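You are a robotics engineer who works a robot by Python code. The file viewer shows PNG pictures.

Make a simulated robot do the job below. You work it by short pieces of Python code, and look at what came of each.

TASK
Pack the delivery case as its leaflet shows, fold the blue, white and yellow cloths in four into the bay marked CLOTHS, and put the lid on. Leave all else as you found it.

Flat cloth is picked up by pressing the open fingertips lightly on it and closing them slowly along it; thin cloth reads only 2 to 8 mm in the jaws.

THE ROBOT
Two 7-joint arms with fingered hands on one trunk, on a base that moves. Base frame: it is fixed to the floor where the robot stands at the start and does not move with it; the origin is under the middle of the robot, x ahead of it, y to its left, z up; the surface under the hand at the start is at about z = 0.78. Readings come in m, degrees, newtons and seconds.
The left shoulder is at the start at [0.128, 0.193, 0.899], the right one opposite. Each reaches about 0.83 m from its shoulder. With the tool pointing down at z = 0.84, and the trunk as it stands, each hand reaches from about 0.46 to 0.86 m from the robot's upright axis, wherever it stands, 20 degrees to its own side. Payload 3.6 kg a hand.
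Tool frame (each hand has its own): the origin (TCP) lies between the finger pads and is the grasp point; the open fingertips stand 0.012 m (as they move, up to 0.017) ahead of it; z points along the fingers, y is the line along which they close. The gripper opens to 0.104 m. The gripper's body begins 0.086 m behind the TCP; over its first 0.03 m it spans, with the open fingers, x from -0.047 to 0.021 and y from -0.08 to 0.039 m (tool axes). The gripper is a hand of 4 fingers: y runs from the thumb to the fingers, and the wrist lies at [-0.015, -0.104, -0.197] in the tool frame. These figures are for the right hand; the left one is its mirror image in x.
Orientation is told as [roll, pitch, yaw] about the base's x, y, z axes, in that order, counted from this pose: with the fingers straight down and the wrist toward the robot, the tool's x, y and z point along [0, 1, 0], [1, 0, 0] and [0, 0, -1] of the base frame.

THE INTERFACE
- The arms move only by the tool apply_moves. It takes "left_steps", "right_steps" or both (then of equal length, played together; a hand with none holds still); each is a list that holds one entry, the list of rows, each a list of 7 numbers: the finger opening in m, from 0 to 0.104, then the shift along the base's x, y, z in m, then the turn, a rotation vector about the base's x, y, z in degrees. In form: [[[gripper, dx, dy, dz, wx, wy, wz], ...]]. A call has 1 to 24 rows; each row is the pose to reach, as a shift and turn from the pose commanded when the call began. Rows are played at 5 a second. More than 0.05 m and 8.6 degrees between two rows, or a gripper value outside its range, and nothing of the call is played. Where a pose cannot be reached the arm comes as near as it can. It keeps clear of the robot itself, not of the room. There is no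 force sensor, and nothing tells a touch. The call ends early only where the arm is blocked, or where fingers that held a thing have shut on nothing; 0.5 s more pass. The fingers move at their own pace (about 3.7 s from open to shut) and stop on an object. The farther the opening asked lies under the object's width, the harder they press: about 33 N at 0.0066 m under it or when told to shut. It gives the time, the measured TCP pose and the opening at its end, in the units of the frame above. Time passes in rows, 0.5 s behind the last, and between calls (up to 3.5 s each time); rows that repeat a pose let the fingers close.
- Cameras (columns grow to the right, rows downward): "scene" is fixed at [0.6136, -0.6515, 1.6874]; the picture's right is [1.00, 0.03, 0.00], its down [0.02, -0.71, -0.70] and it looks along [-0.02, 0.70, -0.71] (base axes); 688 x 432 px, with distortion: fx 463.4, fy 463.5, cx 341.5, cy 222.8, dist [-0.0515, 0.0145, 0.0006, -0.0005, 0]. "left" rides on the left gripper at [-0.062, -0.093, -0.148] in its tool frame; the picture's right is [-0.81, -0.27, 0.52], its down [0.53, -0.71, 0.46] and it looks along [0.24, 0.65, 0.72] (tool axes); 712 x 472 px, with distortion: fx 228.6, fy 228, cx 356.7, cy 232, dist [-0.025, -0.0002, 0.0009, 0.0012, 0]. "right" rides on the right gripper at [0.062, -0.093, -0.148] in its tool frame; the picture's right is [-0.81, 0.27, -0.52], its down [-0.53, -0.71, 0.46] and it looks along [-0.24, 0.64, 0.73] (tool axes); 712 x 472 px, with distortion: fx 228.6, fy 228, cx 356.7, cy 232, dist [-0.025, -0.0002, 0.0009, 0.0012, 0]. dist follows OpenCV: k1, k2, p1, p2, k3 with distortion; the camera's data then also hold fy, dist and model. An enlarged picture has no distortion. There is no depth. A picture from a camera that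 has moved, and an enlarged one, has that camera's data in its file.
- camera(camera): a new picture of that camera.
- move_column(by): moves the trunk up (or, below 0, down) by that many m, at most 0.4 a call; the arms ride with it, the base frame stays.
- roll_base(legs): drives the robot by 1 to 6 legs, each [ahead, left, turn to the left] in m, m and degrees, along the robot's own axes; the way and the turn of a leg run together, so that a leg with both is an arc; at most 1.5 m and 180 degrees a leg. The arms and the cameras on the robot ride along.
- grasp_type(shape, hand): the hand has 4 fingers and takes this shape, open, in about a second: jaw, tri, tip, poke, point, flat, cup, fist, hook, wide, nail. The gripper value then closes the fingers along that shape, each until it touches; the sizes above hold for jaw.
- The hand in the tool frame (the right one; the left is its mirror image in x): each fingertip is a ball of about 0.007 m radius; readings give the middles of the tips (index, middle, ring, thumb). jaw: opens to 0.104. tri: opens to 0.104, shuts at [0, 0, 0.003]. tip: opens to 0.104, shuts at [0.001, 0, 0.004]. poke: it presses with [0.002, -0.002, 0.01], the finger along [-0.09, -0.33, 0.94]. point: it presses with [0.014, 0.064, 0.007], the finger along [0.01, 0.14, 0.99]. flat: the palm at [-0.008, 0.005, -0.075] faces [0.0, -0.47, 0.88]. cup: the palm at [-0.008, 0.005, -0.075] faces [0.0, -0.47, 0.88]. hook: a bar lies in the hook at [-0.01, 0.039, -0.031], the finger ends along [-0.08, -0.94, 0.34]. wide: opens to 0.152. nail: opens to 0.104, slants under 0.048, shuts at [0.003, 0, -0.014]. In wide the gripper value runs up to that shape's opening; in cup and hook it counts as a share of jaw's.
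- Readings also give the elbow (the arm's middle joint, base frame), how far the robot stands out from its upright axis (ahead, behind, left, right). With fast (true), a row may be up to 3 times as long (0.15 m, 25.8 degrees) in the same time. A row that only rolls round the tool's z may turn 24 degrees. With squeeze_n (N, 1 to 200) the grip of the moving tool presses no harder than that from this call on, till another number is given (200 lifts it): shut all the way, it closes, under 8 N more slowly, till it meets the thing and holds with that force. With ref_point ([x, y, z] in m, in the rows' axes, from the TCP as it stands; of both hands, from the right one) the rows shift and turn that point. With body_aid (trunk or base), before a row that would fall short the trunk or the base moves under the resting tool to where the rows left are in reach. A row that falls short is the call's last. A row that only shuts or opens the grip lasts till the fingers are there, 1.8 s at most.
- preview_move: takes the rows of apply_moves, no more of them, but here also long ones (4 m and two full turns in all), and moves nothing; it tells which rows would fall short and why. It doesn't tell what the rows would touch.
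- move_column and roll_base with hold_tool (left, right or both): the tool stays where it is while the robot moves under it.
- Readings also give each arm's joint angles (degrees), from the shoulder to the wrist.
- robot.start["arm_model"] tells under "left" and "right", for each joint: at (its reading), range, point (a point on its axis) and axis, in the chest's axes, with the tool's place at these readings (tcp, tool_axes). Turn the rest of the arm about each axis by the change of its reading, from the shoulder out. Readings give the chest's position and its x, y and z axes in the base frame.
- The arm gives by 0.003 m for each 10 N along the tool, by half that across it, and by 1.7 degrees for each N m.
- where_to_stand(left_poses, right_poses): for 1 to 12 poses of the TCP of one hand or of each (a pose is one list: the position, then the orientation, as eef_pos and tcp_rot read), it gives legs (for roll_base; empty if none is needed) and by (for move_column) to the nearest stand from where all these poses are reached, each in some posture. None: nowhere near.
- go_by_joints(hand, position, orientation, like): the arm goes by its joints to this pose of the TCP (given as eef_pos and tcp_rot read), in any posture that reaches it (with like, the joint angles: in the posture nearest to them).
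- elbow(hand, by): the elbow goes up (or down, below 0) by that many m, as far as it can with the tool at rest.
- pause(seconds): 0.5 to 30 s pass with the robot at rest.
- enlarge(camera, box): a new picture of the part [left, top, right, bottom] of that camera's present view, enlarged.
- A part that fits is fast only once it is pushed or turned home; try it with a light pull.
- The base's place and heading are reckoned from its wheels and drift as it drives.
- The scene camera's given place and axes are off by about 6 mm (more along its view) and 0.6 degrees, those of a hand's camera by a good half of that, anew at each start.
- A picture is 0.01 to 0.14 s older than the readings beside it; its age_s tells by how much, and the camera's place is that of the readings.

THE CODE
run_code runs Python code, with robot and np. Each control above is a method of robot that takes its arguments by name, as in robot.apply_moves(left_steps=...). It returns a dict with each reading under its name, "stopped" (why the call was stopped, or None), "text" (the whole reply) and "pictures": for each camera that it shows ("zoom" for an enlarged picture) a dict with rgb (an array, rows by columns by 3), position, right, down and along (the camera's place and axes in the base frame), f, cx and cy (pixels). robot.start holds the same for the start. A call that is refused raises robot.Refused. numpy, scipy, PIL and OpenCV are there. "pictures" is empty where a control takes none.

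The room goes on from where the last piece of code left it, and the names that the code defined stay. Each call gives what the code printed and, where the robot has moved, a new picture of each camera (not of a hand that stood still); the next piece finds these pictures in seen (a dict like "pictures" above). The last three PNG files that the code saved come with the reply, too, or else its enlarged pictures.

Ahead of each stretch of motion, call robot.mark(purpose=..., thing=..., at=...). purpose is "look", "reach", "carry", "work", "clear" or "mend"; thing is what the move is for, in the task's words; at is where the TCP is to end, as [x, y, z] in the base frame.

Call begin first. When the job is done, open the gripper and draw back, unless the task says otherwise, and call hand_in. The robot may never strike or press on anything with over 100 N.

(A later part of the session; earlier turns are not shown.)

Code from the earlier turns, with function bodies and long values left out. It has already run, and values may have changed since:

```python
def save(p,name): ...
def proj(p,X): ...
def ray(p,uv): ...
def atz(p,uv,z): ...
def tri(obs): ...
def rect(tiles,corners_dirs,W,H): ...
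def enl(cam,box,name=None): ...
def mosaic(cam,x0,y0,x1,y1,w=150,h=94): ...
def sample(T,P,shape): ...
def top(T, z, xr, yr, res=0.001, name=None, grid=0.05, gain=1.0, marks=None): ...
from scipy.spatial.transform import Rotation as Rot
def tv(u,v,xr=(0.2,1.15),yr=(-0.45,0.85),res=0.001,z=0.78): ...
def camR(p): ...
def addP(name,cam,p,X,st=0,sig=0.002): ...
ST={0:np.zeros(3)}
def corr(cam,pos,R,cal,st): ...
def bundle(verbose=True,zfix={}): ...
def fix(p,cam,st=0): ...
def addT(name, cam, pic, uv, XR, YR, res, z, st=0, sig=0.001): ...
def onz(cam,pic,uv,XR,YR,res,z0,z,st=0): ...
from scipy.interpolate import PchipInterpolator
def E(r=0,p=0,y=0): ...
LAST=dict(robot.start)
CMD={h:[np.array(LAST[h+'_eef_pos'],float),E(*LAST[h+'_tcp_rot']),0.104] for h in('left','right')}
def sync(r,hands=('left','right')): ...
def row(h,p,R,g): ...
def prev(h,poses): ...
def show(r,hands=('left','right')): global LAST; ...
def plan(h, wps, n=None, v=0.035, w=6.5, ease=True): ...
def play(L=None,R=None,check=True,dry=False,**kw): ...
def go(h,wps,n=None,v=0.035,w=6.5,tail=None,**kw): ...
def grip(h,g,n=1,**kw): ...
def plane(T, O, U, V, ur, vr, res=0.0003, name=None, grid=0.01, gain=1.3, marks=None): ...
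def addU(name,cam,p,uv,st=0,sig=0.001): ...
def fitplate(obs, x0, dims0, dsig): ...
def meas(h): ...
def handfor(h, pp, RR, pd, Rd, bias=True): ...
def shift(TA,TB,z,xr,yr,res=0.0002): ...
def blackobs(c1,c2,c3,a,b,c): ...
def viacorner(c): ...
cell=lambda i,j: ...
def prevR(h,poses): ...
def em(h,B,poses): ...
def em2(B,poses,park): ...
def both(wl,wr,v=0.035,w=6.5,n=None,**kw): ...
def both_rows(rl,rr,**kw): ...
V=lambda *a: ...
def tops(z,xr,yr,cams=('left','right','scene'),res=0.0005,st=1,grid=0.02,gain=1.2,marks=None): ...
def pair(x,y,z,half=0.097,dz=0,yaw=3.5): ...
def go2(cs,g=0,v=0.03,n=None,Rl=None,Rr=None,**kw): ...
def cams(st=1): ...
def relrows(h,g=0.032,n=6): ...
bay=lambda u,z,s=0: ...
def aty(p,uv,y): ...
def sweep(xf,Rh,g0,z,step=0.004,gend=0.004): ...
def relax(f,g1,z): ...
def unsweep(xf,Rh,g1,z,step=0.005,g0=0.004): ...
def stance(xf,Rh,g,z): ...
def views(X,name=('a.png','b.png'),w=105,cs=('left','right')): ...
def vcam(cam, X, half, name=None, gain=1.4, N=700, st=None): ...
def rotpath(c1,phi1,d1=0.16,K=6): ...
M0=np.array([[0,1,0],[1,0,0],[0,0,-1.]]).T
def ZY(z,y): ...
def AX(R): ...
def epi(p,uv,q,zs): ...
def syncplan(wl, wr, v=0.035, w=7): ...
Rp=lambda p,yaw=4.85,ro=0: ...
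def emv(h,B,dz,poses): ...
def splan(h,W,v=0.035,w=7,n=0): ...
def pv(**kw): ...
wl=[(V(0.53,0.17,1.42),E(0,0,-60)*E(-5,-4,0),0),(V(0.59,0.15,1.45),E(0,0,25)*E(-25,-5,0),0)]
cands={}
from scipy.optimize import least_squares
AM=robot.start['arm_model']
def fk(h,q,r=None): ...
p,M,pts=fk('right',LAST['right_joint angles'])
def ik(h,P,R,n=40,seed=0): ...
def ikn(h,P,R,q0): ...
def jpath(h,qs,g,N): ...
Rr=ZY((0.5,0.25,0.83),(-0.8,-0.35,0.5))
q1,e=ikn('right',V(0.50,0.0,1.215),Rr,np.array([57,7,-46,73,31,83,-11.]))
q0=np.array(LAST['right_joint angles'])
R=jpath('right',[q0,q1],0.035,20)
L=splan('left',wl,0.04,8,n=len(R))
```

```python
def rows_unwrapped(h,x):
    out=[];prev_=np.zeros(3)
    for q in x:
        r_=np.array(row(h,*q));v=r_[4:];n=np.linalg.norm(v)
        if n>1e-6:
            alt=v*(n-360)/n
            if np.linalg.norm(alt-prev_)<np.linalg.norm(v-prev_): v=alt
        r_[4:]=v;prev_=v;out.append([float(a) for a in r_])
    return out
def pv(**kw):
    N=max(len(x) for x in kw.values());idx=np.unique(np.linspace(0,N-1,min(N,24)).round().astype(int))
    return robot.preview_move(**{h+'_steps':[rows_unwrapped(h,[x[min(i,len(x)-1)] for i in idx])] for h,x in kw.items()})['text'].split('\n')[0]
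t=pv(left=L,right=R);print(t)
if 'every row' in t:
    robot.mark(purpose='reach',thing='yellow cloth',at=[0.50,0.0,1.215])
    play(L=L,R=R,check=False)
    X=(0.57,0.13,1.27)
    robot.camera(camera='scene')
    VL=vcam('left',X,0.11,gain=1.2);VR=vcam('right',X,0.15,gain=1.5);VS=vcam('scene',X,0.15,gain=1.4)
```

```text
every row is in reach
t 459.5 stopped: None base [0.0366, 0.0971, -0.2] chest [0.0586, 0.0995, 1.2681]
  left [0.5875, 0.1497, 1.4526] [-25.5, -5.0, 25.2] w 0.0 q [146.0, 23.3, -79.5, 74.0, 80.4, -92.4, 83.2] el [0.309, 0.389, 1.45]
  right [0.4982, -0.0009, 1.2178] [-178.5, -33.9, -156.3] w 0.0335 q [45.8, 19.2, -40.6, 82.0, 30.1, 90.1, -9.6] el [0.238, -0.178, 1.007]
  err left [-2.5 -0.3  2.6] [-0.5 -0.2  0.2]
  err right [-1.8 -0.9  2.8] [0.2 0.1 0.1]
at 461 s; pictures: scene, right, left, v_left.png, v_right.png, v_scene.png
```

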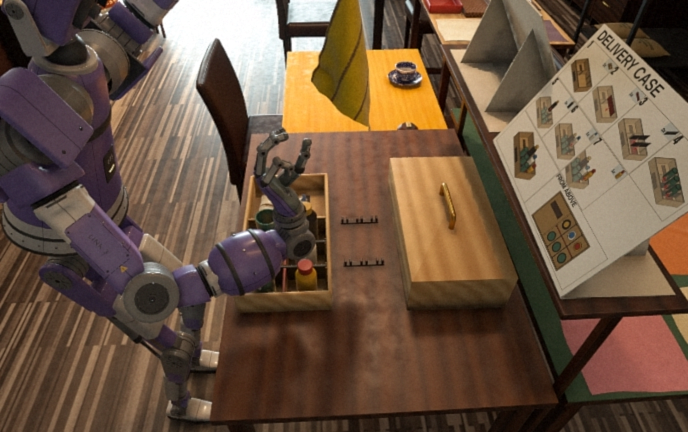

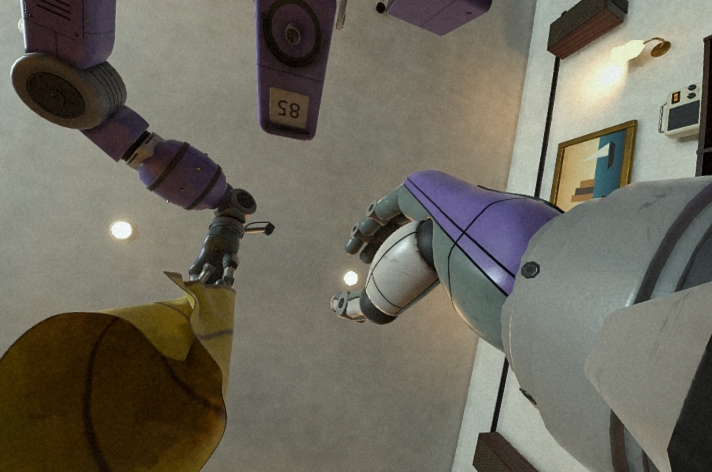

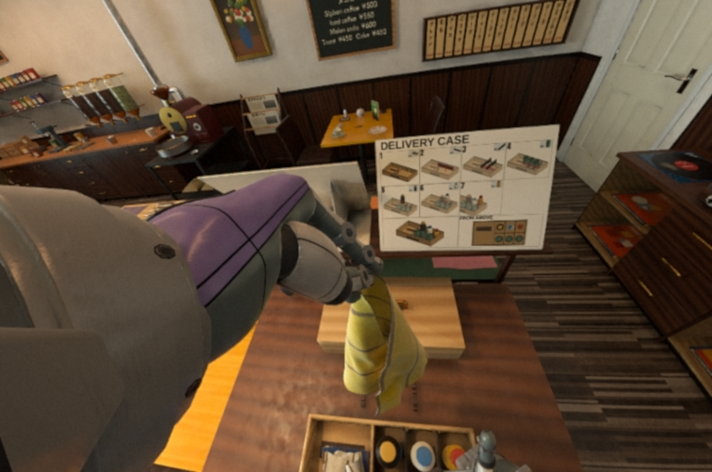

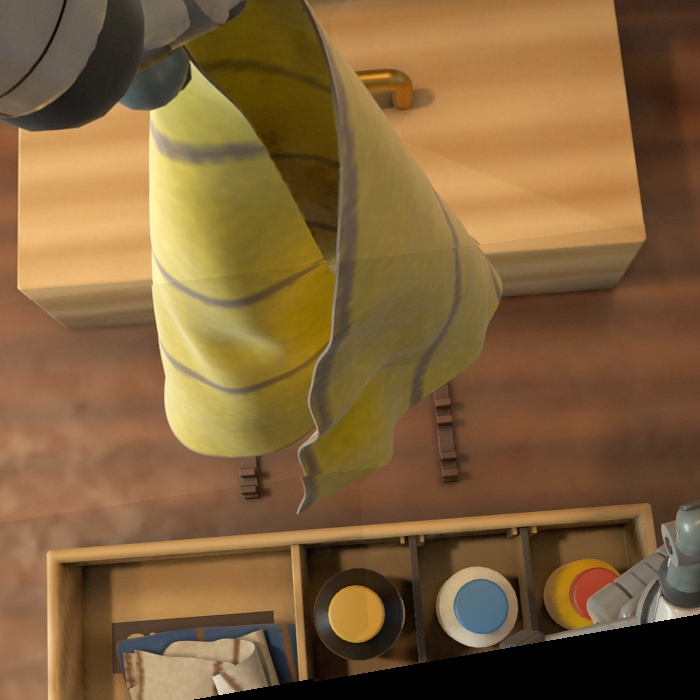

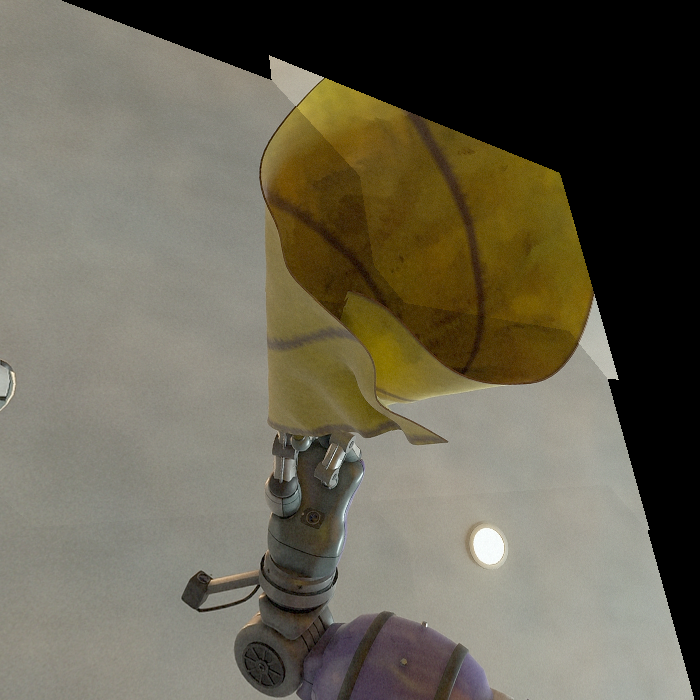

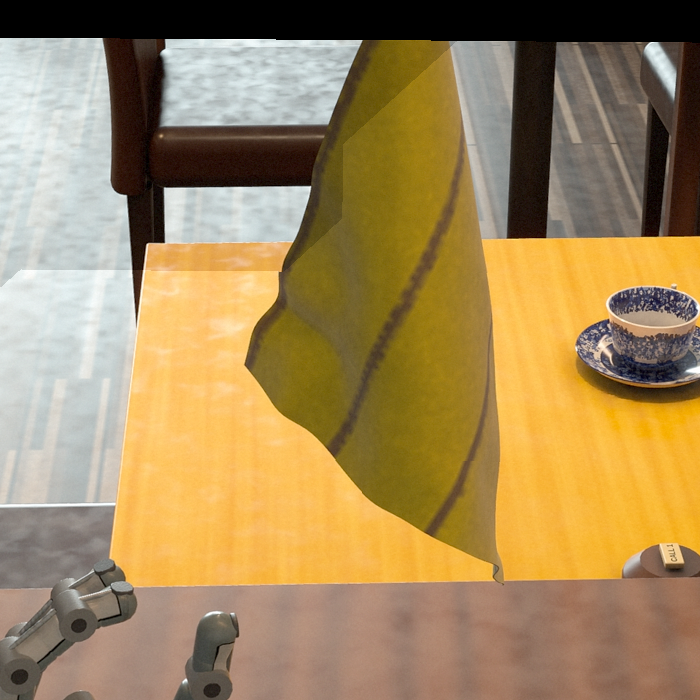

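```python
X=(0.535,0.14,1.26)
VL=vcam('left',X,0.06,gain=1.2);VR=vcam('right',X,0.07,gain=1.6);VS=vcam('scene',X,0.07,gain=1.5)
```

```text
at 462 s; pictures: v_left.png, v_right.png, v_scene.png
```

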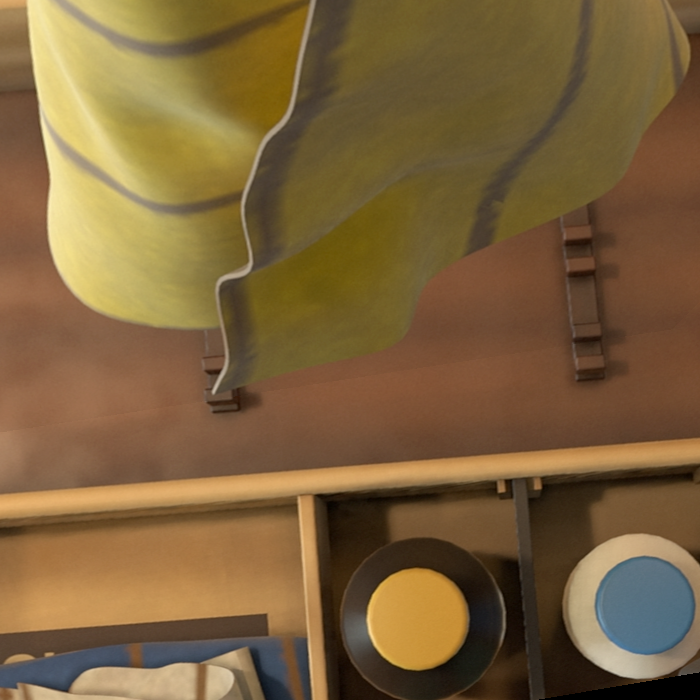

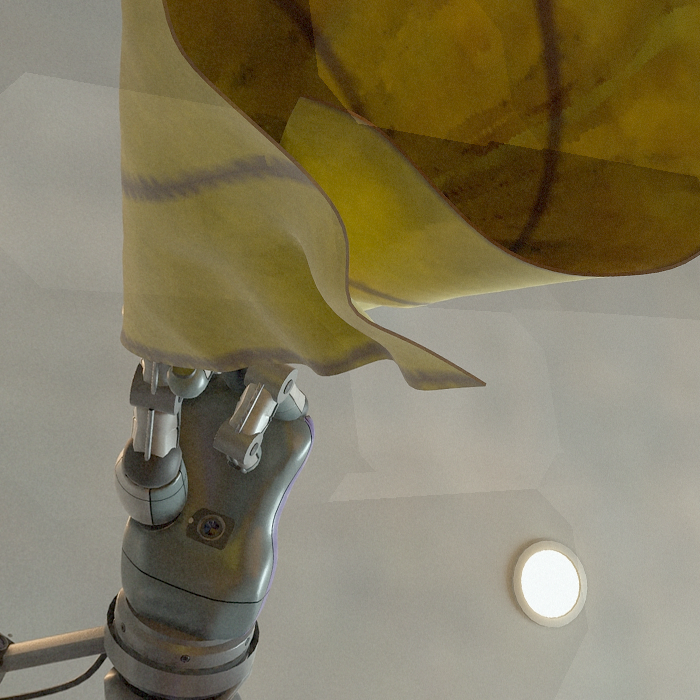

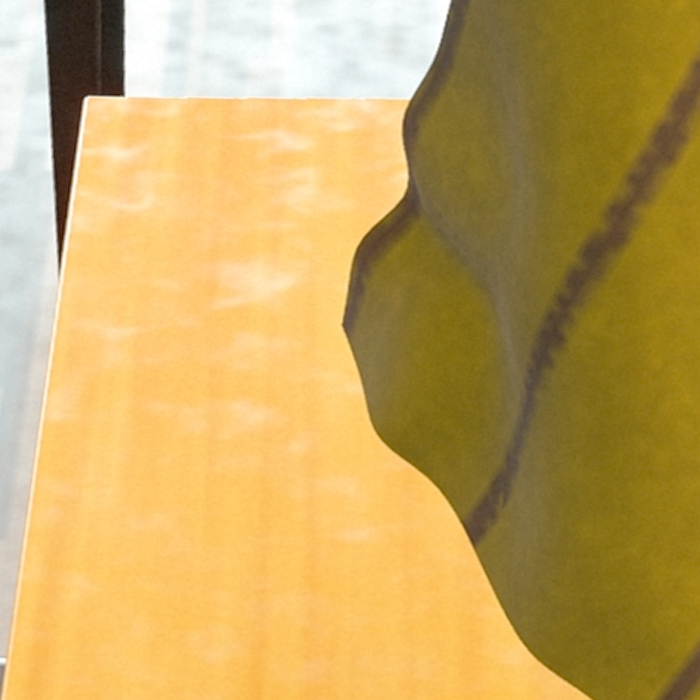

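```python
P_,e=tri([(VL,(213,393)),(VR,(486,384)),(VS,(343,325))]);print('P1',P_,e)
K_,e=tri([(VL,(405,335)),(VR,(352,303)),(VS,(378,435))]);print('kink',K_,e)
S_,e=tri([(VL,(482,248)),(VR,(302,170)),(VS,(472,545))]);print('stripe',S_,e)
H_,e=tri([(VL,(218,282)),(VR,(410,388)),(VS,(355,248))]);print('hem',H_,e)
u=(H_-P_)/np.linalg.norm(H_-P_);w_=(K_-P_)/np.linalg.norm(K_-P_);n_=np.cross(u,w_);print(u,w_,n_)
```

```text
P1 [0.5294 0.1656 1.2515] [0.0011, 0.0012, 0.0018]
kink [0.5401 0.1328 1.2442] [0.0016, 0.0014, 0.0013]
stripe [0.5592 0.118  1.2291] [0.0012, 0.0014, 0.0023]
hem [0.537  0.16   1.2754] [0.0073, 0.0047, 0.0036]
[ 0.29575567 -0.21792523  0.93007375] [ 0.30341701 -0.93010075 -0.20700413] [ 0.91017371  0.34342284 -0.20896035]
at 462 s; pictures: none, as the robot has not moved
```

```python
Rr=ZY((0.48,0.08,0.87),(-0.83,-0.28,0.48));tx,ty,tz=AX(Rr)
pP=P_+0.018*u+0.016*w_-0.003*tz+0.002*ty;print(pP)
R=splan('right',[(pP-0.045*tz+V(-0.005,-0.003,0),Rr,0.028),(pP,Rr,0.028)],0.025,7)
t=pv(right=R);print(t)
if 'every row' in t:
    robot.mark(purpose='reach',thing='yellow cloth',at=list(map(float,pP)))
    play(R=R+[(pP,Rr,0)]*2,check=False,squeeze_n=20)
    X=(0.54,0.145,1.26)
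    VL=vcam('left',X,0.06,gain=1.2);VR=vcam('right',X,0.06,gain=1.6);VS=vcam('scene',X,0.07,gain=1.5)
    print(LAST['right_fingertips'])
```

```text
[0.53647489 0.14599484 1.26327772]
every row is in reach
t 466.9 stopped: None base [0.0366, 0.0971, -0.2] chest [0.0586, 0.0995, 1.2683]
  right [0.5357, 0.1453, 1.266] [175.3, -29.0, -161.2] w 0.0 q [67.4, -2.5, -59.9, 55.8, 39.6, 100.4, -31.5] el [0.324, -0.055, 1.072]
  err right [-0.8 -0.7  2.7] [0.2 0.2 0. ]
[[0.0096, 0.0012, 0.0048], [-0.0099, 0.001, 0.006], [-0.0249, -0.0069, -0.0625], [0.0002, -0.004, 0.0039]]
at 467 s; pictures: scene, right, v_left.png, v_right.png, v_scene.png
```

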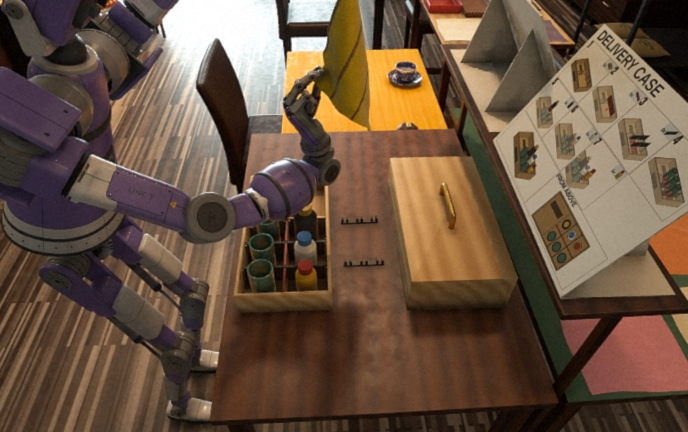

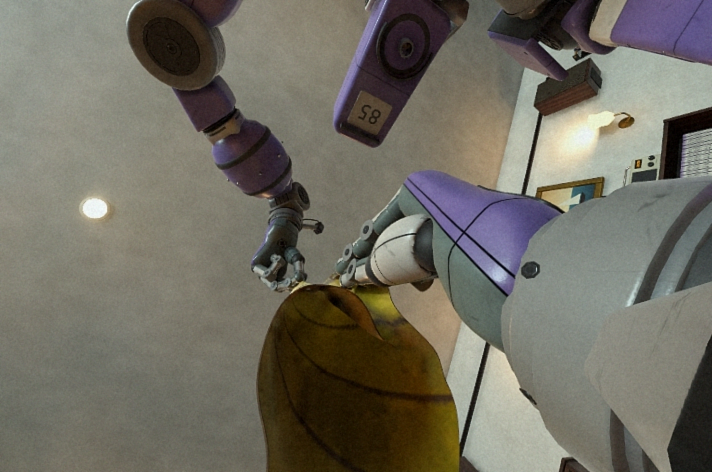

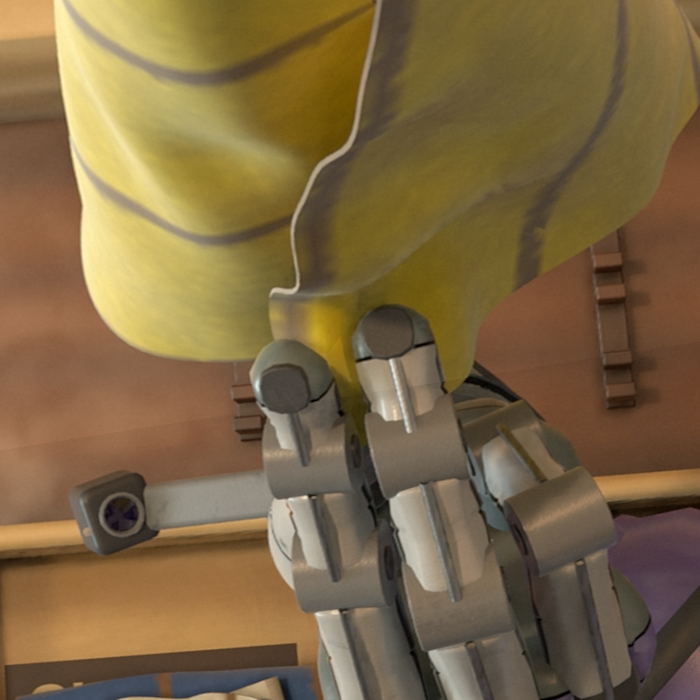

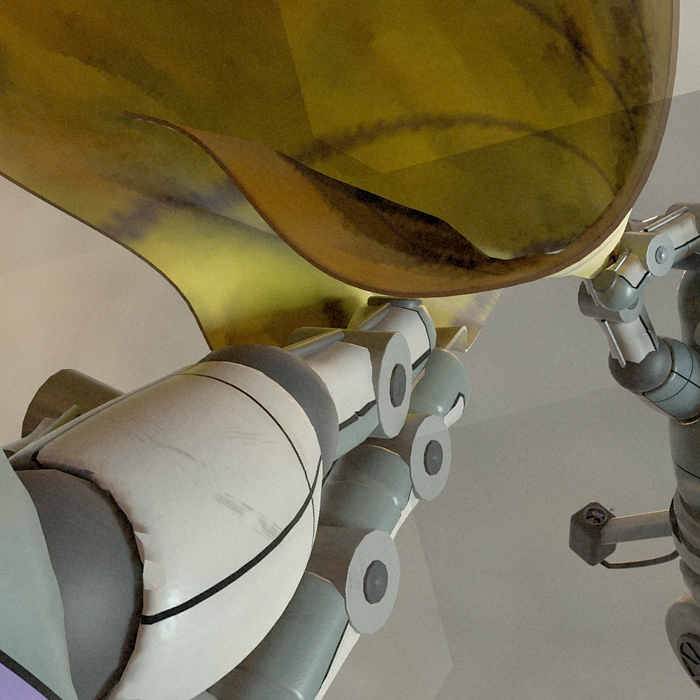

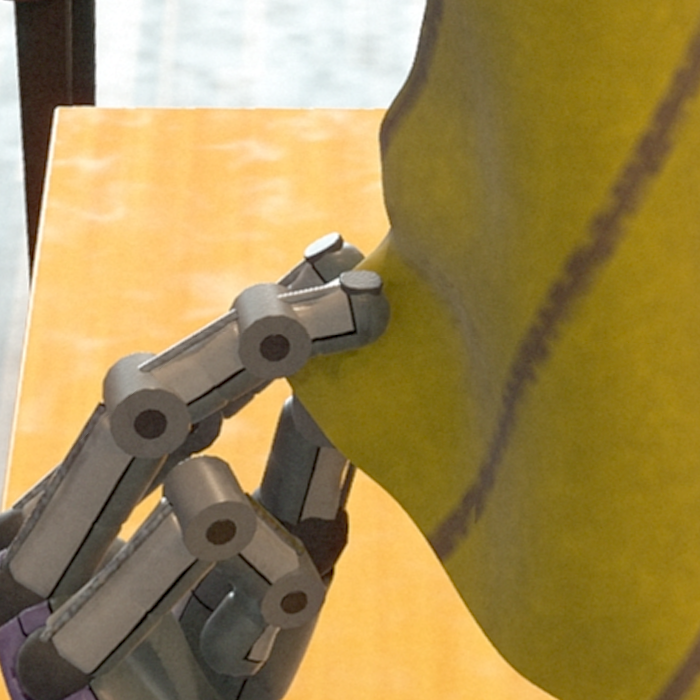

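```python
qa=np.array(LAST['right_joint angles'])
pre=V(0.56,-0.01,1.27);Rre=E(65,0,0)
qb,e=ikn('right',pre,Rre,np.array([115,50,-70,100,-70,45,-130.]));print(qb.round(),e)
qm,e=ikn('right',V(0.50,0.04,1.28),ZY((0.35,0.7,0.6),(0.3,-0.7,0.65)),(qa+qb)/2);print(qm.round(),e)
R=jpath('right',[qa,qm,qb],0,20)
for x in R[::3]+[R[-1]]: print(x[0].round(3),AX(x[1])[1].round(2),AX(x[1])[2].round(2))
L=splan('left',[(V(0.585,0.165,1.41),E(0,0,14)*E(-30,-3,0),0),(V(0.56,0.20,1.27),E(-35,0,0),0)],n=len(R))
print(len(L),len(R),[round(float(np.linalg.norm(a[0]-b[0])),3) for a,b in zip(L,R)])
```

```text
[ 107.   65.  -75.  108.  -74.   34. -118.] 3.6306702875671004e-05
[ 58.  39. -62. 112.  75.  64.  22.] 6.791437102020791e-05
[0.538 0.141 1.265] [-0.81 -0.31  0.5 ] [0.5  0.09 0.86]
[0.543 0.128 1.263] [-0.75 -0.41  0.52] [0.52 0.12 0.84]
[0.547 0.115 1.262] [-0.67 -0.52  0.53] [0.54 0.15 0.83]
[0.55  0.103 1.262] [-0.58 -0.61  0.53] [0.55 0.18 0.81]
[0.551 0.091 1.262] [-0.49 -0.7   0.53] [0.55 0.22 0.8 ]
[0.55  0.079 1.263] [-0.39 -0.77  0.51] [0.55 0.26 0.8 ]
[0.548 0.069 1.265] [-0.29 -0.82  0.49] [0.53 0.29 0.8 ]
[0.544 0.061 1.268] [-0.19 -0.86  0.47] [0.51 0.33 0.8 ]
[0.539 0.054 1.272] [-0.09 -0.88  0.46] [0.48 0.37 0.79]
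[0.532 0.048 1.277] [-0.   -0.89  0.45] [0.46 0.4  0.79]
[0.525 0.044 1.282] [ 0.08 -0.89  0.46] [0.43 0.44 0.79]
[0.517 0.042 1.286] [ 0.14 -0.87  0.47] [0.4  0.48 0.78]
[0.51 0.04 1.29] [ 0.19 -0.85  0.49] [0.38 0.52 0.76]
[0.503 0.04  1.292] [ 0.24 -0.82  0.52] [0.36 0.57 0.74]
[0.498 0.04  1.292] [ 0.26 -0.79  0.55] [0.35 0.61 0.71]
[0.497 0.041 1.289] [ 0.28 -0.76  0.59] [0.34 0.66 0.67]
[0.498 0.04  1.283] [ 0.3  -0.72  0.63] [0.35 0.7  0.63]
[0.502 0.04  1.275] [ 0.29 -0.67  0.68] [0.37 0.74 0.57]
[0.502 0.043 1.27 ] [ 0.24 -0.61  0.76] [0.38 0.78 0.5 ]
[0.499 0.048 1.269] [ 0.13 -0.51  0.85] [0.4  0.81 0.43]
[0.493 0.055 1.268] [-0.03 -0.38  0.92] [0.43 0.83 0.36]
[0.487 0.063 1.268] [-0.24 -0.21  0.95] [0.47 0.83 0.3 ]
[0.482 0.07  1.266] [-0.46  0.    0.89] [0.53 0.81 0.27]
[0.479 0.075 1.264] [-0.67  0.22  0.71] [0.57 0.77 0.29]
[0.478 0.077 1.261] [-0.8   0.43  0.42] [0.58 0.73 0.35]
[0.48  0.077 1.26 ] [-0.81  0.58  0.06] [0.54 0.71 0.44]
[0.483 0.074 1.26 ] [-0.68  0.65 -0.32] [0.44 0.72 0.53]
[0.488 0.069 1.26 ] [-0.42  0.64 -0.64] [0.3  0.77 0.57]
[0.494 0.062 1.26 ] [-0.08  0.54 -0.84] [0.13 0.84 0.53]
[0.503 0.053 1.259] [ 0.28  0.4  -0.87] [-0.02  0.91  0.41]
[0.514 0.041 1.259] [ 0.6   0.25 -0.76] [-0.12  0.97  0.22]
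[0.528 0.027 1.261] [ 0.83  0.12 -0.54] [-0.14  0.99 -0.  ]
[0.543 0.009 1.264] [ 0.96  0.03 -0.27] [-0.1   0.97 -0.23]
[ 0.56 -0.01  1.27] [ 1.  0. -0.] [-0.    0.91 -0.42]
[ 0.56 -0.01  1.27] [ 1.  0. -0.] [-0.    0.91 -0.42]
100 100 [0.192, 0.192, 0.192, 0.191, 0.191, 0.191, 0.192, 0.192, 0.192, 0.192, 0.193, 0.193, 0.193, 0.193, 0.194, 0.194, 0.194, 0.194, 0.194, 0.194, 0.194, 0.193, 0.193, 0.193, 0.192, 0.192, 0.191, 0.191, 0.19, 0.189, 0.189, 0.188, 0.188, 0.187, 0.187, 0.186, 0.186, 0.186, 0.185, 0.185, 0.185, 0.185, 0.184, 0.184, 0.184, 0.184, 0.184, 0.184, 0.184, 0.184, 0.184, 0.184, 0.184, 0.183, 0.182, 0.18, 0.179, 0.177, 0.175, 0.174, 0.172, 0.17, 0.169, 0.167, 0.165, 0.164, 0.163, 0.162, 0.16, 0.159, 0.158, 0.157, 0.156, 0.156, 0.155, 0.154, 0.153, 0.153, 0.153, 0.152, 0.152, 0.152, 0.153, 0.153, 0.154, 0.155, 0.156, 0.158, 0.16, 0.162, 0.165, 0.168, 0.172, 0.176, 0.181, 0.186, 0.191, 0.197, 0.203, 0.21]
at 467 s; pictures: none, as the robot has not moved
```

```python
qb,e=ikn('right',pre,Rre,np.array([107,65,-75,108,106,-34,62.]));print(qb.round(),e)
R=jpath('right',[qa,qb],0,20)
for x in R[::2]+[R[-1]]: print(x[0].round(3),AX(x[1])[1].round(2),AX(x[1])[2].round(2))
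```

```text
[107.  65. -75. 108. 106. -34.  62.] 7.493519873016537e-07
[0.549 0.144 1.273] [-0.8  -0.29  0.53] [0.51 0.14 0.85]
[0.579 0.14  1.29 ] [-0.72 -0.31  0.62] [0.56 0.27 0.78]
[0.611 0.134 1.307] [-0.59 -0.32  0.74] [0.61 0.42 0.67]
[0.64  0.127 1.321] [-0.42 -0.32  0.85] [0.64 0.57 0.52]
[0.663 0.116 1.33 ] [-0.2  -0.28  0.94] [0.63 0.7  0.34]
[0.676 0.102 1.333] [ 0.06 -0.23  0.97] [0.59 0.8  0.15]
[0.678 0.085 1.329] [ 0.34 -0.16  0.93] [ 0.51  0.86 -0.03]
[0.668 0.066 1.32 ] [ 0.59 -0.09  0.8 ] [ 0.4   0.9  -0.19]
[0.647 0.045 1.307] [ 0.79 -0.04  0.62] [ 0.28  0.91 -0.3 ]
[0.619 0.024 1.294] [ 0.92 -0.01  0.4 ] [ 0.17  0.91 -0.37]
[0.589 0.005 1.281] [0.98 0.   0.18] [ 0.07  0.91 -0.41]
[ 0.56 -0.01  1.27] [1. 0. 0.] [-0.    0.91 -0.42]
[ 0.56 -0.01  1.27] [1. 0. 0.] [-0.    0.91 -0.42]
at 467 s; pictures: none, as the robot has not moved
```

```python
N=len(R);s=np.array([0,0.5,1]);fp=PchipInterpolator(s,np.array([CMD['right'][0],V(0.555,0.045,1.272),V(0.58,-0.012,1.27)]))
u=np.arange(1,N+1)/N;u=0.6*u+0.4*(3*u*u-2*u**3)
R2=[(fp(a),x[1],0) for a,x in zip(u,R)]
fl=PchipInterpolator(s,np.array([CMD['left'][0],V(0.585,0.178,1.395),V(0.58,0.197,1.27)]))
from scipy.spatial.transform import Slerp
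sl=Slerp([0,1],Rot.concatenate([CMD['left'][1],E(-35,0,0)]))
L2=[(fl(a),sl(a),0) for a in u]
print([round(float(np.linalg.norm(a[0]-b[0])),3) for a,b in zip(L2,R2)])
t=pv(left=L2,right=R2);print(t)
if 'every row' in t:
    robot.mark(purpose='work',thing='yellow cloth',at=[0.58,-0.012,1.27])
    play(L=L2,R=R2,check=False)
    X=(0.58,0.09,1.15)
    robot.camera(camera='scene')
    VL=vcam('left',X,0.15,gain=1.2);VR=vcam('right',X,0.15,gain=1.4);VS=vcam('scene',X,0.16,gain=1.4)
```

```text
[0.192, 0.19, 0.188, 0.186, 0.184, 0.183, 0.182, 0.181, 0.181, 0.182, 0.183, 0.184, 0.186, 0.187, 0.189, 0.19, 0.192, 0.195, 0.198, 0.2, 0.203, 0.206, 0.209]
every row is in reach
t 472.5 stopped: None base [0.0366, 0.0971, -0.2] chest [0.0585, 0.0996, 1.2683]
  left [0.5781, 0.1969, 1.272] [-35.2, 0.0, 0.0] w 0.0 q [119.2, 51.1, -75.3, 100.5, 89.2, -64.0, 65.4] el [0.29, 0.517, 1.313]
  right [0.5794, -0.0131, 1.2731] [64.9, 0.0, -0.2] w 0.0 q [141.6, 60.7, -119.1, 103.3, 138.8, -21.0, 38.8] el [0.23, -0.353, 1.348]
  err left [-1.9 -0.1  2. ] [-0.2  0.   0. ]
  err right [-0.6 -1.1  3.1] [-0.1  0.  -0.2]
at 474 s; pictures: scene, right, left, v_left.png, v_right.png, v_scene.png
```

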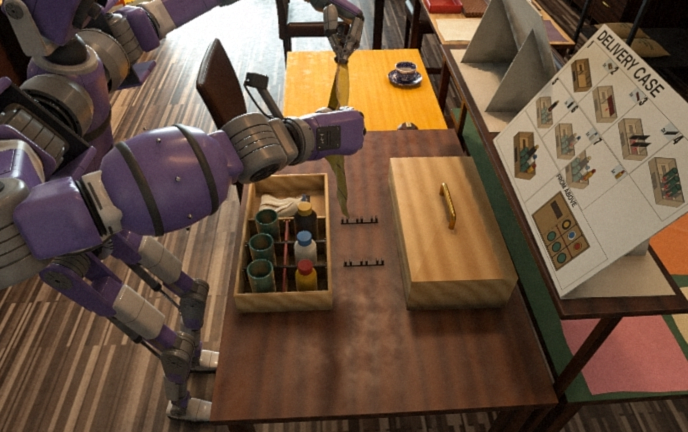

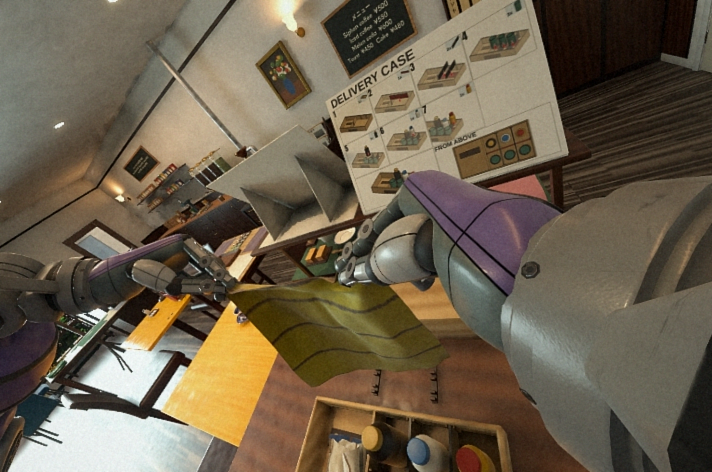

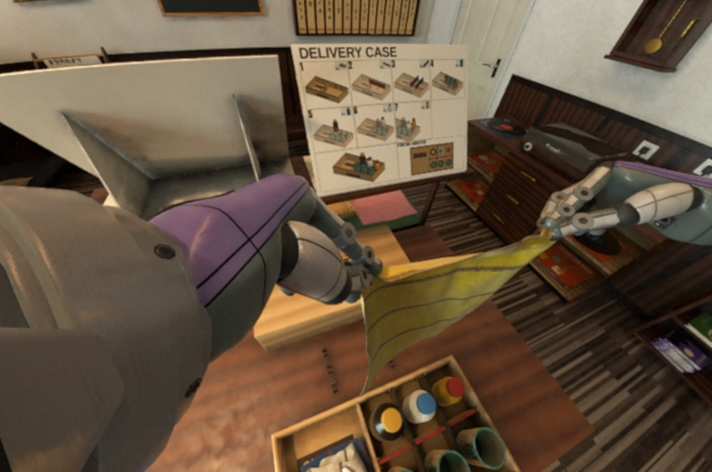

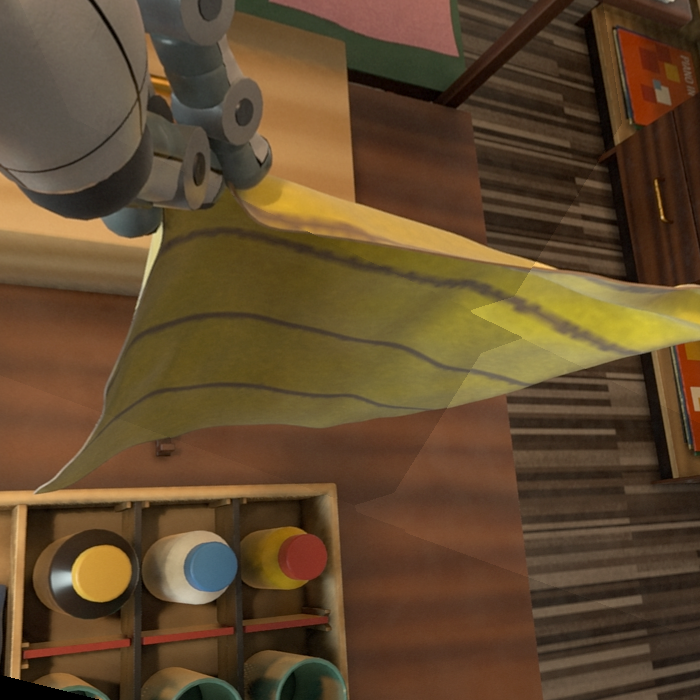

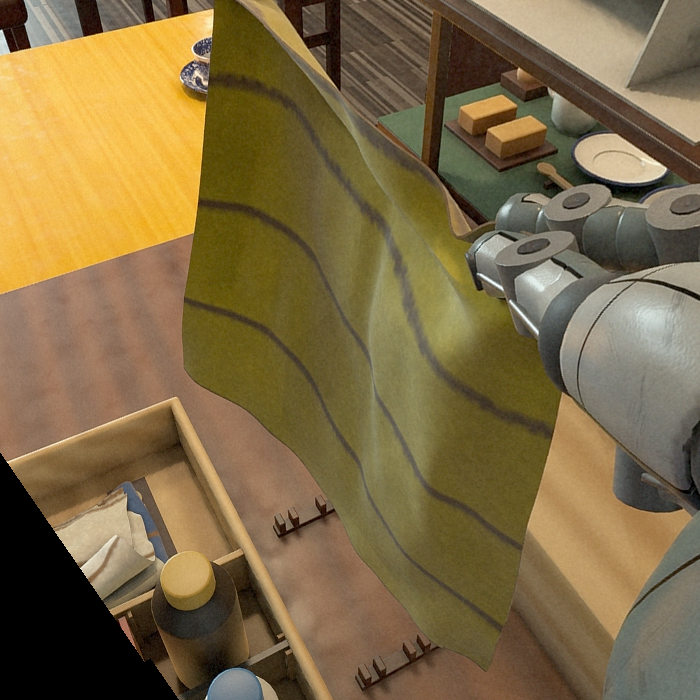

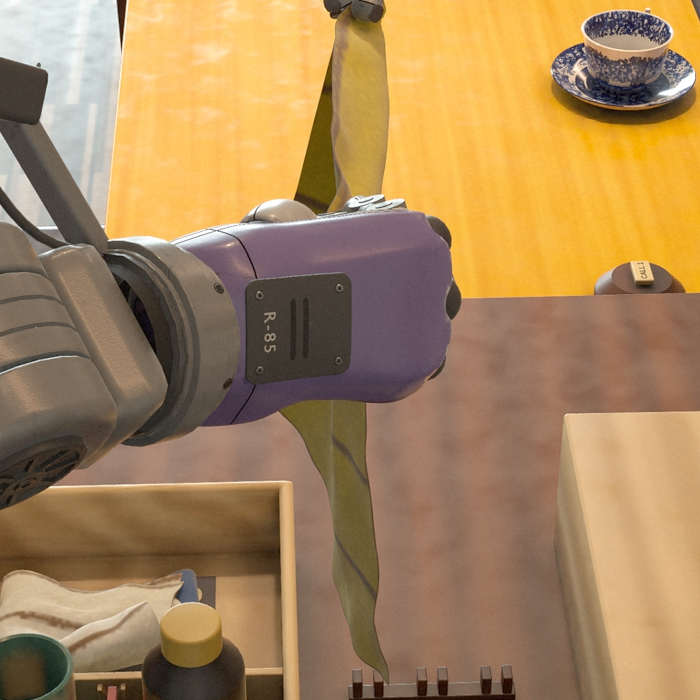

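```python
o=tops(0.778,(0.24,0.80),(0.34,0.76),cams=('scene',),res=0.0007,grid=0.02,st=2)
def fake(B,chest):
    ax={1.04:[[0.8035,0,-0.5953],[0,1,0],[0.5953,0,0.8035]],1.17:[[0.8779,0,-0.4789],[0,1,0],[0.4789,0,0.8779]]}[chest]
    return {'chest axes':ax,'chest position':[B[0]+{1.04:0.0795,1.17:0.054}[chest],B[1]+0.003,chest]}
LAST0=LAST
for B,ch in(((-0.04,0.38),1.04),((-0.04,0.38),1.17),((-0.07,0.38),1.04)):
    LAST=fake(B,ch);print(B,ch)
    for h,P,R,q in(('right',V(0.615,0.425,0.81),E(0,30,0)*E(40,0,0),[110,20,-70,60,100,-60,30]),('left',V(0.615,0.635,0.81),E(0,30,0)*E(-30,0,0),[110,20,-70,60,90,-60,40]),('right',V(0.49,0.42,0.9),E(0,-10,0)*E(45,0,0),[110,20,-70,60,100,-60,30]),('left',V(0.57,0.66,0.79),E(0,0,-85),[110,20,-70,60,90,-60,0])):
        qq,e=ikn(h,P,R,np.array(q,float));print('  ',h,qq.round(),round(e,4),fk(h,qq)[2][3].round(2))
LAST=LAST0
```

```text
(-0.04, 0.38) 1.04
   right [115.  18. -77.  60.  92. -63.  59.] 0.0 [0.36 0.12 0.98]
   left [116.  37. -68.  45.  96. -82.  21.] 0.0 [0.32 0.74 0.99]
   right [ 85.  33. -46. 127.  36. -68.  83.] 0.0001 [0.27 0.04 0.86]
   left [107.  44. -59.  57. 105. -88. -76.] 0.0001 [0.29 0.78 0.96]
(-0.04, 0.38) 1.17
   right [ 98.   3. -75.  26.  97. -55.  34.] 0.0001 [0.33 0.2  1.06]
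   left [101.  21. -64.  11.  93. -69.  -1.] 0.0692 [0.32 0.66 1.08]
   right [ 57.  28. -43. 114.  26. -51.  68.] 0.0001 [0.19 0.06 0.92]
   left [  96.   26.  -60.   18.  102.  -83. -102.] 0.0007 [0.31 0.69 1.06]
(-0.07, 0.38) 1.04
   right [117.  11. -75.  43.  95. -65.  50.] 0.0 [0.33 0.16 0.98]
   left [122.  21. -67.  11.  94. -84.   5.] 0.0117 [0.33 0.66 1.02]
   right [ 88.  32. -48. 121.  38. -64.  80.] 0.0001 [0.25 0.04 0.87]
   left [112.  36. -60.  40. 103. -91. -83.] 0.0001 [0.29 0.74 0.98]
at 474 s; pictures: t_scene.png
```

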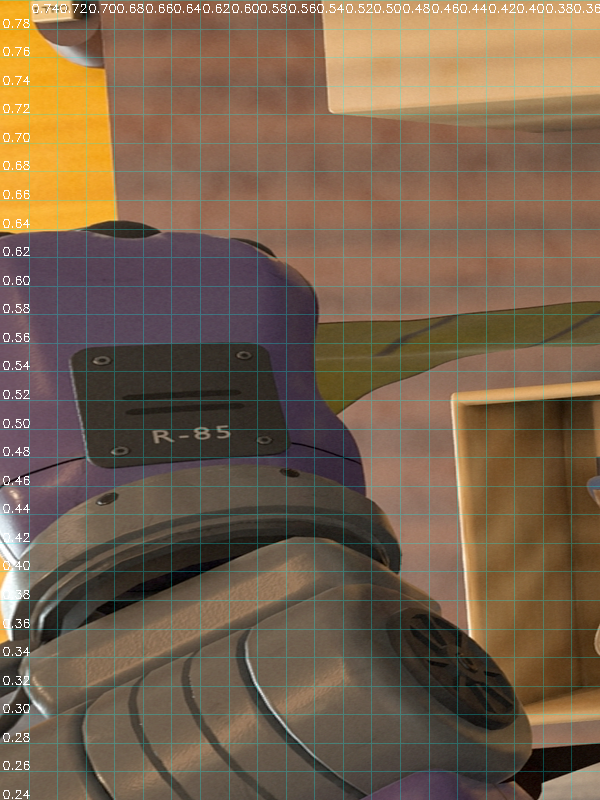

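```python
for B,ch in(((-0.055,0.385),1.17),((-0.04,0.39),1.17),((-0.06,0.385),1.04)):
    LAST=fake(B,ch);print(B,ch)
    for h,P,R,q in(('right',V(0.57,0.465,0.81),E(0,30,0)*E(35,0,0),[130,40,-100,60,110,-50,30]),('left',V(0.555,0.68,0.81),E(0,30,0)*E(-25,0,0),[110,20,-70,60,90,-60,40]),('right',V(0.44,0.46,0.9),E(0,-5,0)*E(45,0,0),[130,40,-100,100,80,-50,50]),('left',V(0.51,0.675,0.785),E(0,0,-85)*E(0,-30,0),[110,20,-70,60,90,-60,0]),('left',V(0.35,0.27,0.93),E(0,-20,0),[100,20,-100,120,0,-100,90])):
        qq,e=ikn(h,P,R,np.array(q,float));print('  ',h,qq.round(),round(e,4),fk(h,qq)[2][3].round(2))
LAST=LAST0
```

```text
(-0.055, 0.385) 1.17
   right [ 106.    5. -104.   41.  113.  -46.   46.] 0.0 [0.32 0.2  1.09]
   left [ 97.  36. -70.  36.  96. -72.   7.] 0.0001 [0.27 0.74 1.07]
   right [ 82.  36. -76. 118.  19. -50. 105.] 0.0001 [0.24 0.03 1.01]
   left [  87.   31.  -43.   11.  117.  -94. -118.] 0.0842 [0.26 0.72 1.03]
   left [ 111.   -3. -101.  120.   28. -115.  115.] 0.0001 [0.32 0.54 1.11]
(-0.04, 0.39) 1.17
   right [ 108.    9. -107.   51.  111.  -43.   52.] 0.0 [0.34 0.18 1.09]
   left [ 95.  41. -72.  47.  96. -70.  13.] 0.0 [0.27 0.77 1.07]
   right [ 81.  38. -77. 122.  17. -51. 107.] 0.0001 [0.25 0.03 1.01]
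   left [  86.   31.  -43.   11.  117.  -97. -118.] 0.0264 [0.28 0.73 1.03]
   left [ 115.   -6. -104.  121.   33. -115.  121.] 0.0001 [0.34 0.52 1.13]
(-0.06, 0.385) 1.04
   right [ 130.   14. -104.   64.  111.  -52.   63.] 0.0 [0.34 0.15 1.04]
   left [114.  48. -69.  59.  95. -83.  23.] 0.0 [0.26 0.79 0.99]
   right [112.  38. -77. 129.  37. -62. 111.] 0.0001 [0.29 0.03 0.97]
   left [ 89.  47. -36.  52. 123. -94. -89.] 0.0001 [0.23 0.8  0.91]
   left [ 142.   -4.  -88.  124.   56. -115.  119.] 0.0001 [0.33 0.53 1.11]
at 474 s; pictures: none, as the robot has not moved
```

```python
robot.mark(purpose='carry',thing='yellow cloth',at=[0.555,0.465,1.06])
r=robot.roll_base(legs=[[-0.087,0.293,0.2]]);show(r);sync(r)
for h in CMD: CMD[h][2]=0
ST[3]=np.zeros(3);STN=3
Q=E(0,0,4.3)
def pairY(x,z,pitch,rl=-30,rr=50,half=0.1055,yc=0.567):
    c=V(x,yc+(x-0.5)*np.tan(np.radians(4.3)),z);e=Q.apply([0,1,0])
    return (c+half*e,Q*E(0,pitch,0)*E(rl,0,0),0),(c-half*e,Q*E(0,pitch,0)*E(rr,0,0),0)
a,b=pairY(0.555,1.22,0,rr=58)
L,R=syncplan([a],[b],v=0.03);print(pv(left=L,right=R))
play(L=L,R=R)
r=robot.move_column(by=-0.15);show(r);sync(r)
for h in CMD: CMD[h][2]=0
X=(0.555,0.57,0.93)
VL=vcam('left',X,0.16,gain=1.2);VR=vcam('right',X,0.16,gain=1.4);VS=vcam('scene',X,0.2,gain=1.4)
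```

```text
t 477.6 stopped: None base [-0.0511, 0.396, -0.3] chest [-0.0291, 0.3961, 1.2683]
  left [0.4903, 0.4917, 1.2718] [-35.2, 0.0, -0.2] w 0.0 q [119.3, 51.1, -75.3, 100.6, 89.2, -64.1, 65.5] el [0.204, 0.812, 1.313]
  right [0.4908, 0.2823, 1.2728] [64.8, -0.1, -0.4] w 0.0 q [141.7, 60.7, -119.2, 103.5, 138.6, -20.8, 38.9] el [0.141, -0.057, 1.3479]
every row is in reach
t 480.2 stopped: None base [-0.0511, 0.3961, -0.3] chest [-0.029, 0.3958, 1.268]
  left [0.5471, 0.6764, 1.2199] [-29.8, 0.2, 4.5] w 0.0 q [112.6, 60.1, -74.0, 79.7, 95.9, -64.8, 34.3] el [0.171, 0.844, 1.2851]
  right [0.5629, 0.4661, 1.2202] [58.2, 0.1, 4.2] w 0.0 q [130.8, 25.7, -117.3, 81.9, 131.1, -13.0, 50.4] el [0.263, 0.09, 1.364]
  err left [ 0.   0.1 -0.1] [0.2 0.2 0.2]
  err right [-0.   0.2  0.2] [ 0.2  0.1 -0.1]
t 482.6 stopped: None base [-0.0511, 0.3961, -0.3] chest [0.013, 0.3957, 1.1157]
  left [0.5467, 0.6763, 1.0716] [-29.9, -0.1, 4.1] w 0.0 q [100.0, 56.3, -30.5, 90.2, 79.7, -83.6, 37.9] el [0.213, 0.839, 1.058]
  right [0.5627, 0.4655, 1.0707] [57.9, 0.0, 4.3] w 0.0 q [119.7, 33.1, -75.7, 93.6, 78.1, -38.6, 80.5] el [0.305, 0.055, 1.099]
at 483 s; pictures: scene, right, left, v_left.png, v_right.png, v_scene.png
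```

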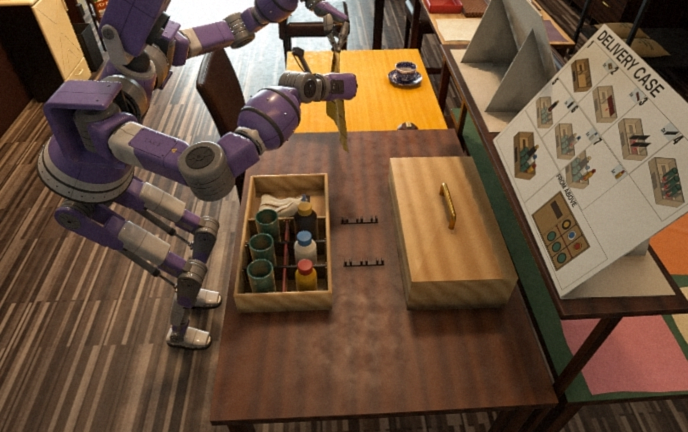

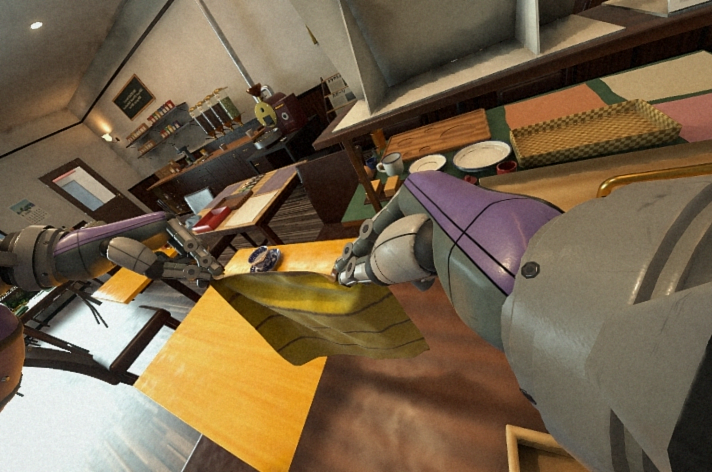

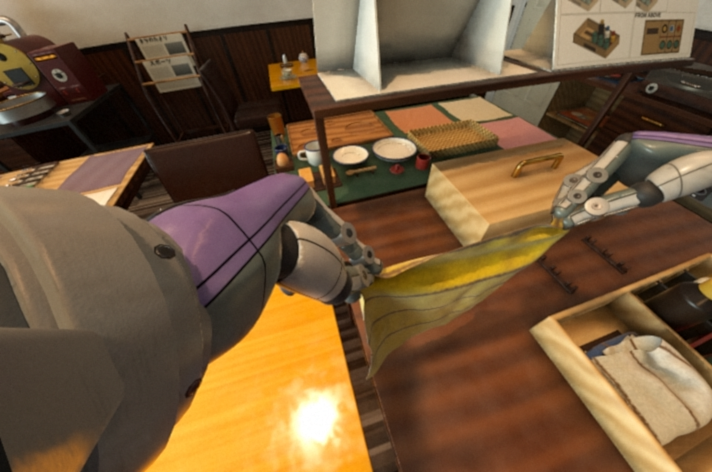

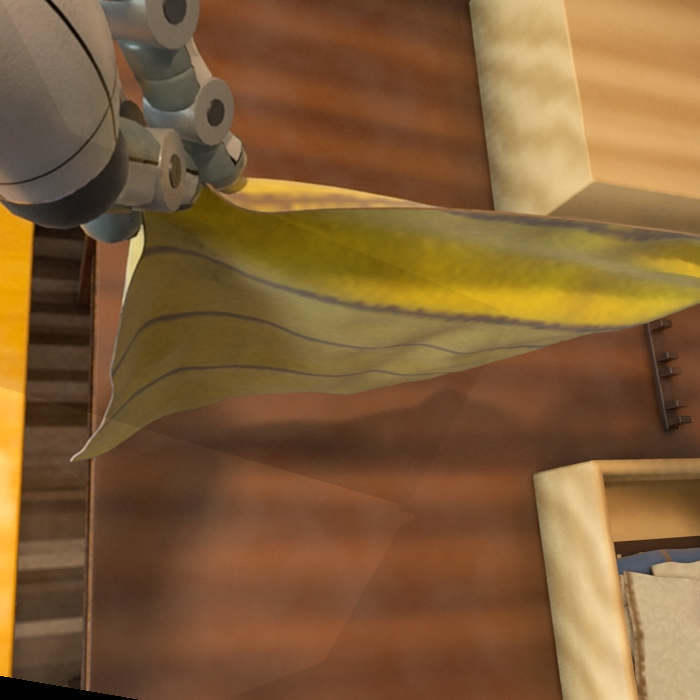

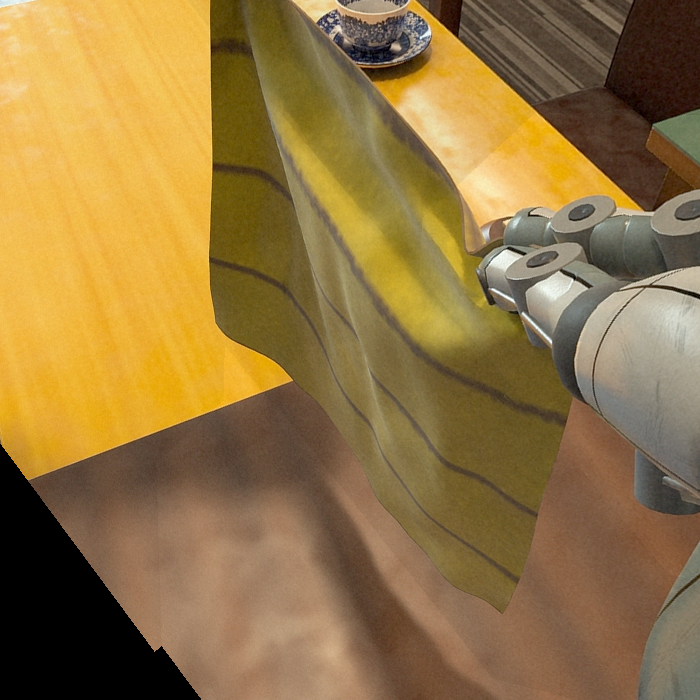

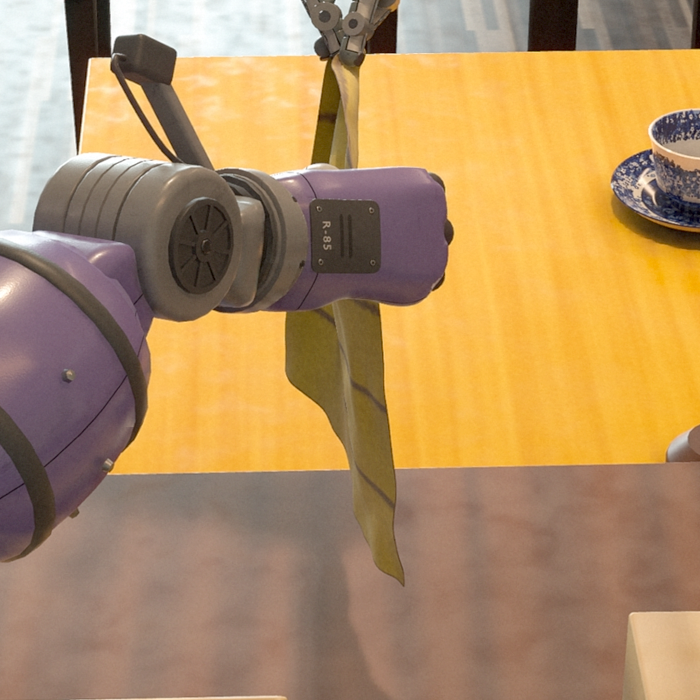

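```python
print('C',tri([(VL,(71,460)),(VR,(217,323)),(VS,(287,375))]))
print('D',tri([(VR,(503,612)),(VS,(404,586))]))
CL,CR,CS=cams(3)
print('orange corner',tri([(CR,(133.5,383)),(VS,(90,59))]))
print('edge L',atz(VL,[(88,690),(92,400),(95,260)],0.778).round(3),'edge R',atz(VR,[(35,478),(288,381)],0.778).round(3))
for z in(0.72,0.75,0.778): print(z,atz(VL,[(12,670),(33,230)],z).round(3))
o=tops(0.778,(0.30,0.72),(0.33,0.76),cams=('left',),res=0.0006,grid=0.02,st=3)
```

```text
C (array([0.5108, 0.6826, 0.8422]), [0.0007, 0.0021, 0.0016])
D (array([0.5897, 0.4597, 0.8454]), [0.0003, 0.0003])
orange corner (array([0.2163, 1.8802, 0.496 ]), [0.0093, 0.0093])
edge L [[0.398 0.659 0.778]
 [0.556 0.673 0.778]
 [0.645 0.68  0.778]] edge R [[0.377 0.659 0.778]
 [0.55  0.673 0.778]]
0.72 [[0.404 0.699 0.72 ]
 [0.685 0.72  0.72 ]]
0.75 [[0.407 0.698 0.75 ]
 [0.671 0.719 0.75 ]]
0.778 [[0.41  0.698 0.778]
 [0.658 0.717 0.778]]
at 483 s; pictures: t_left.png
```

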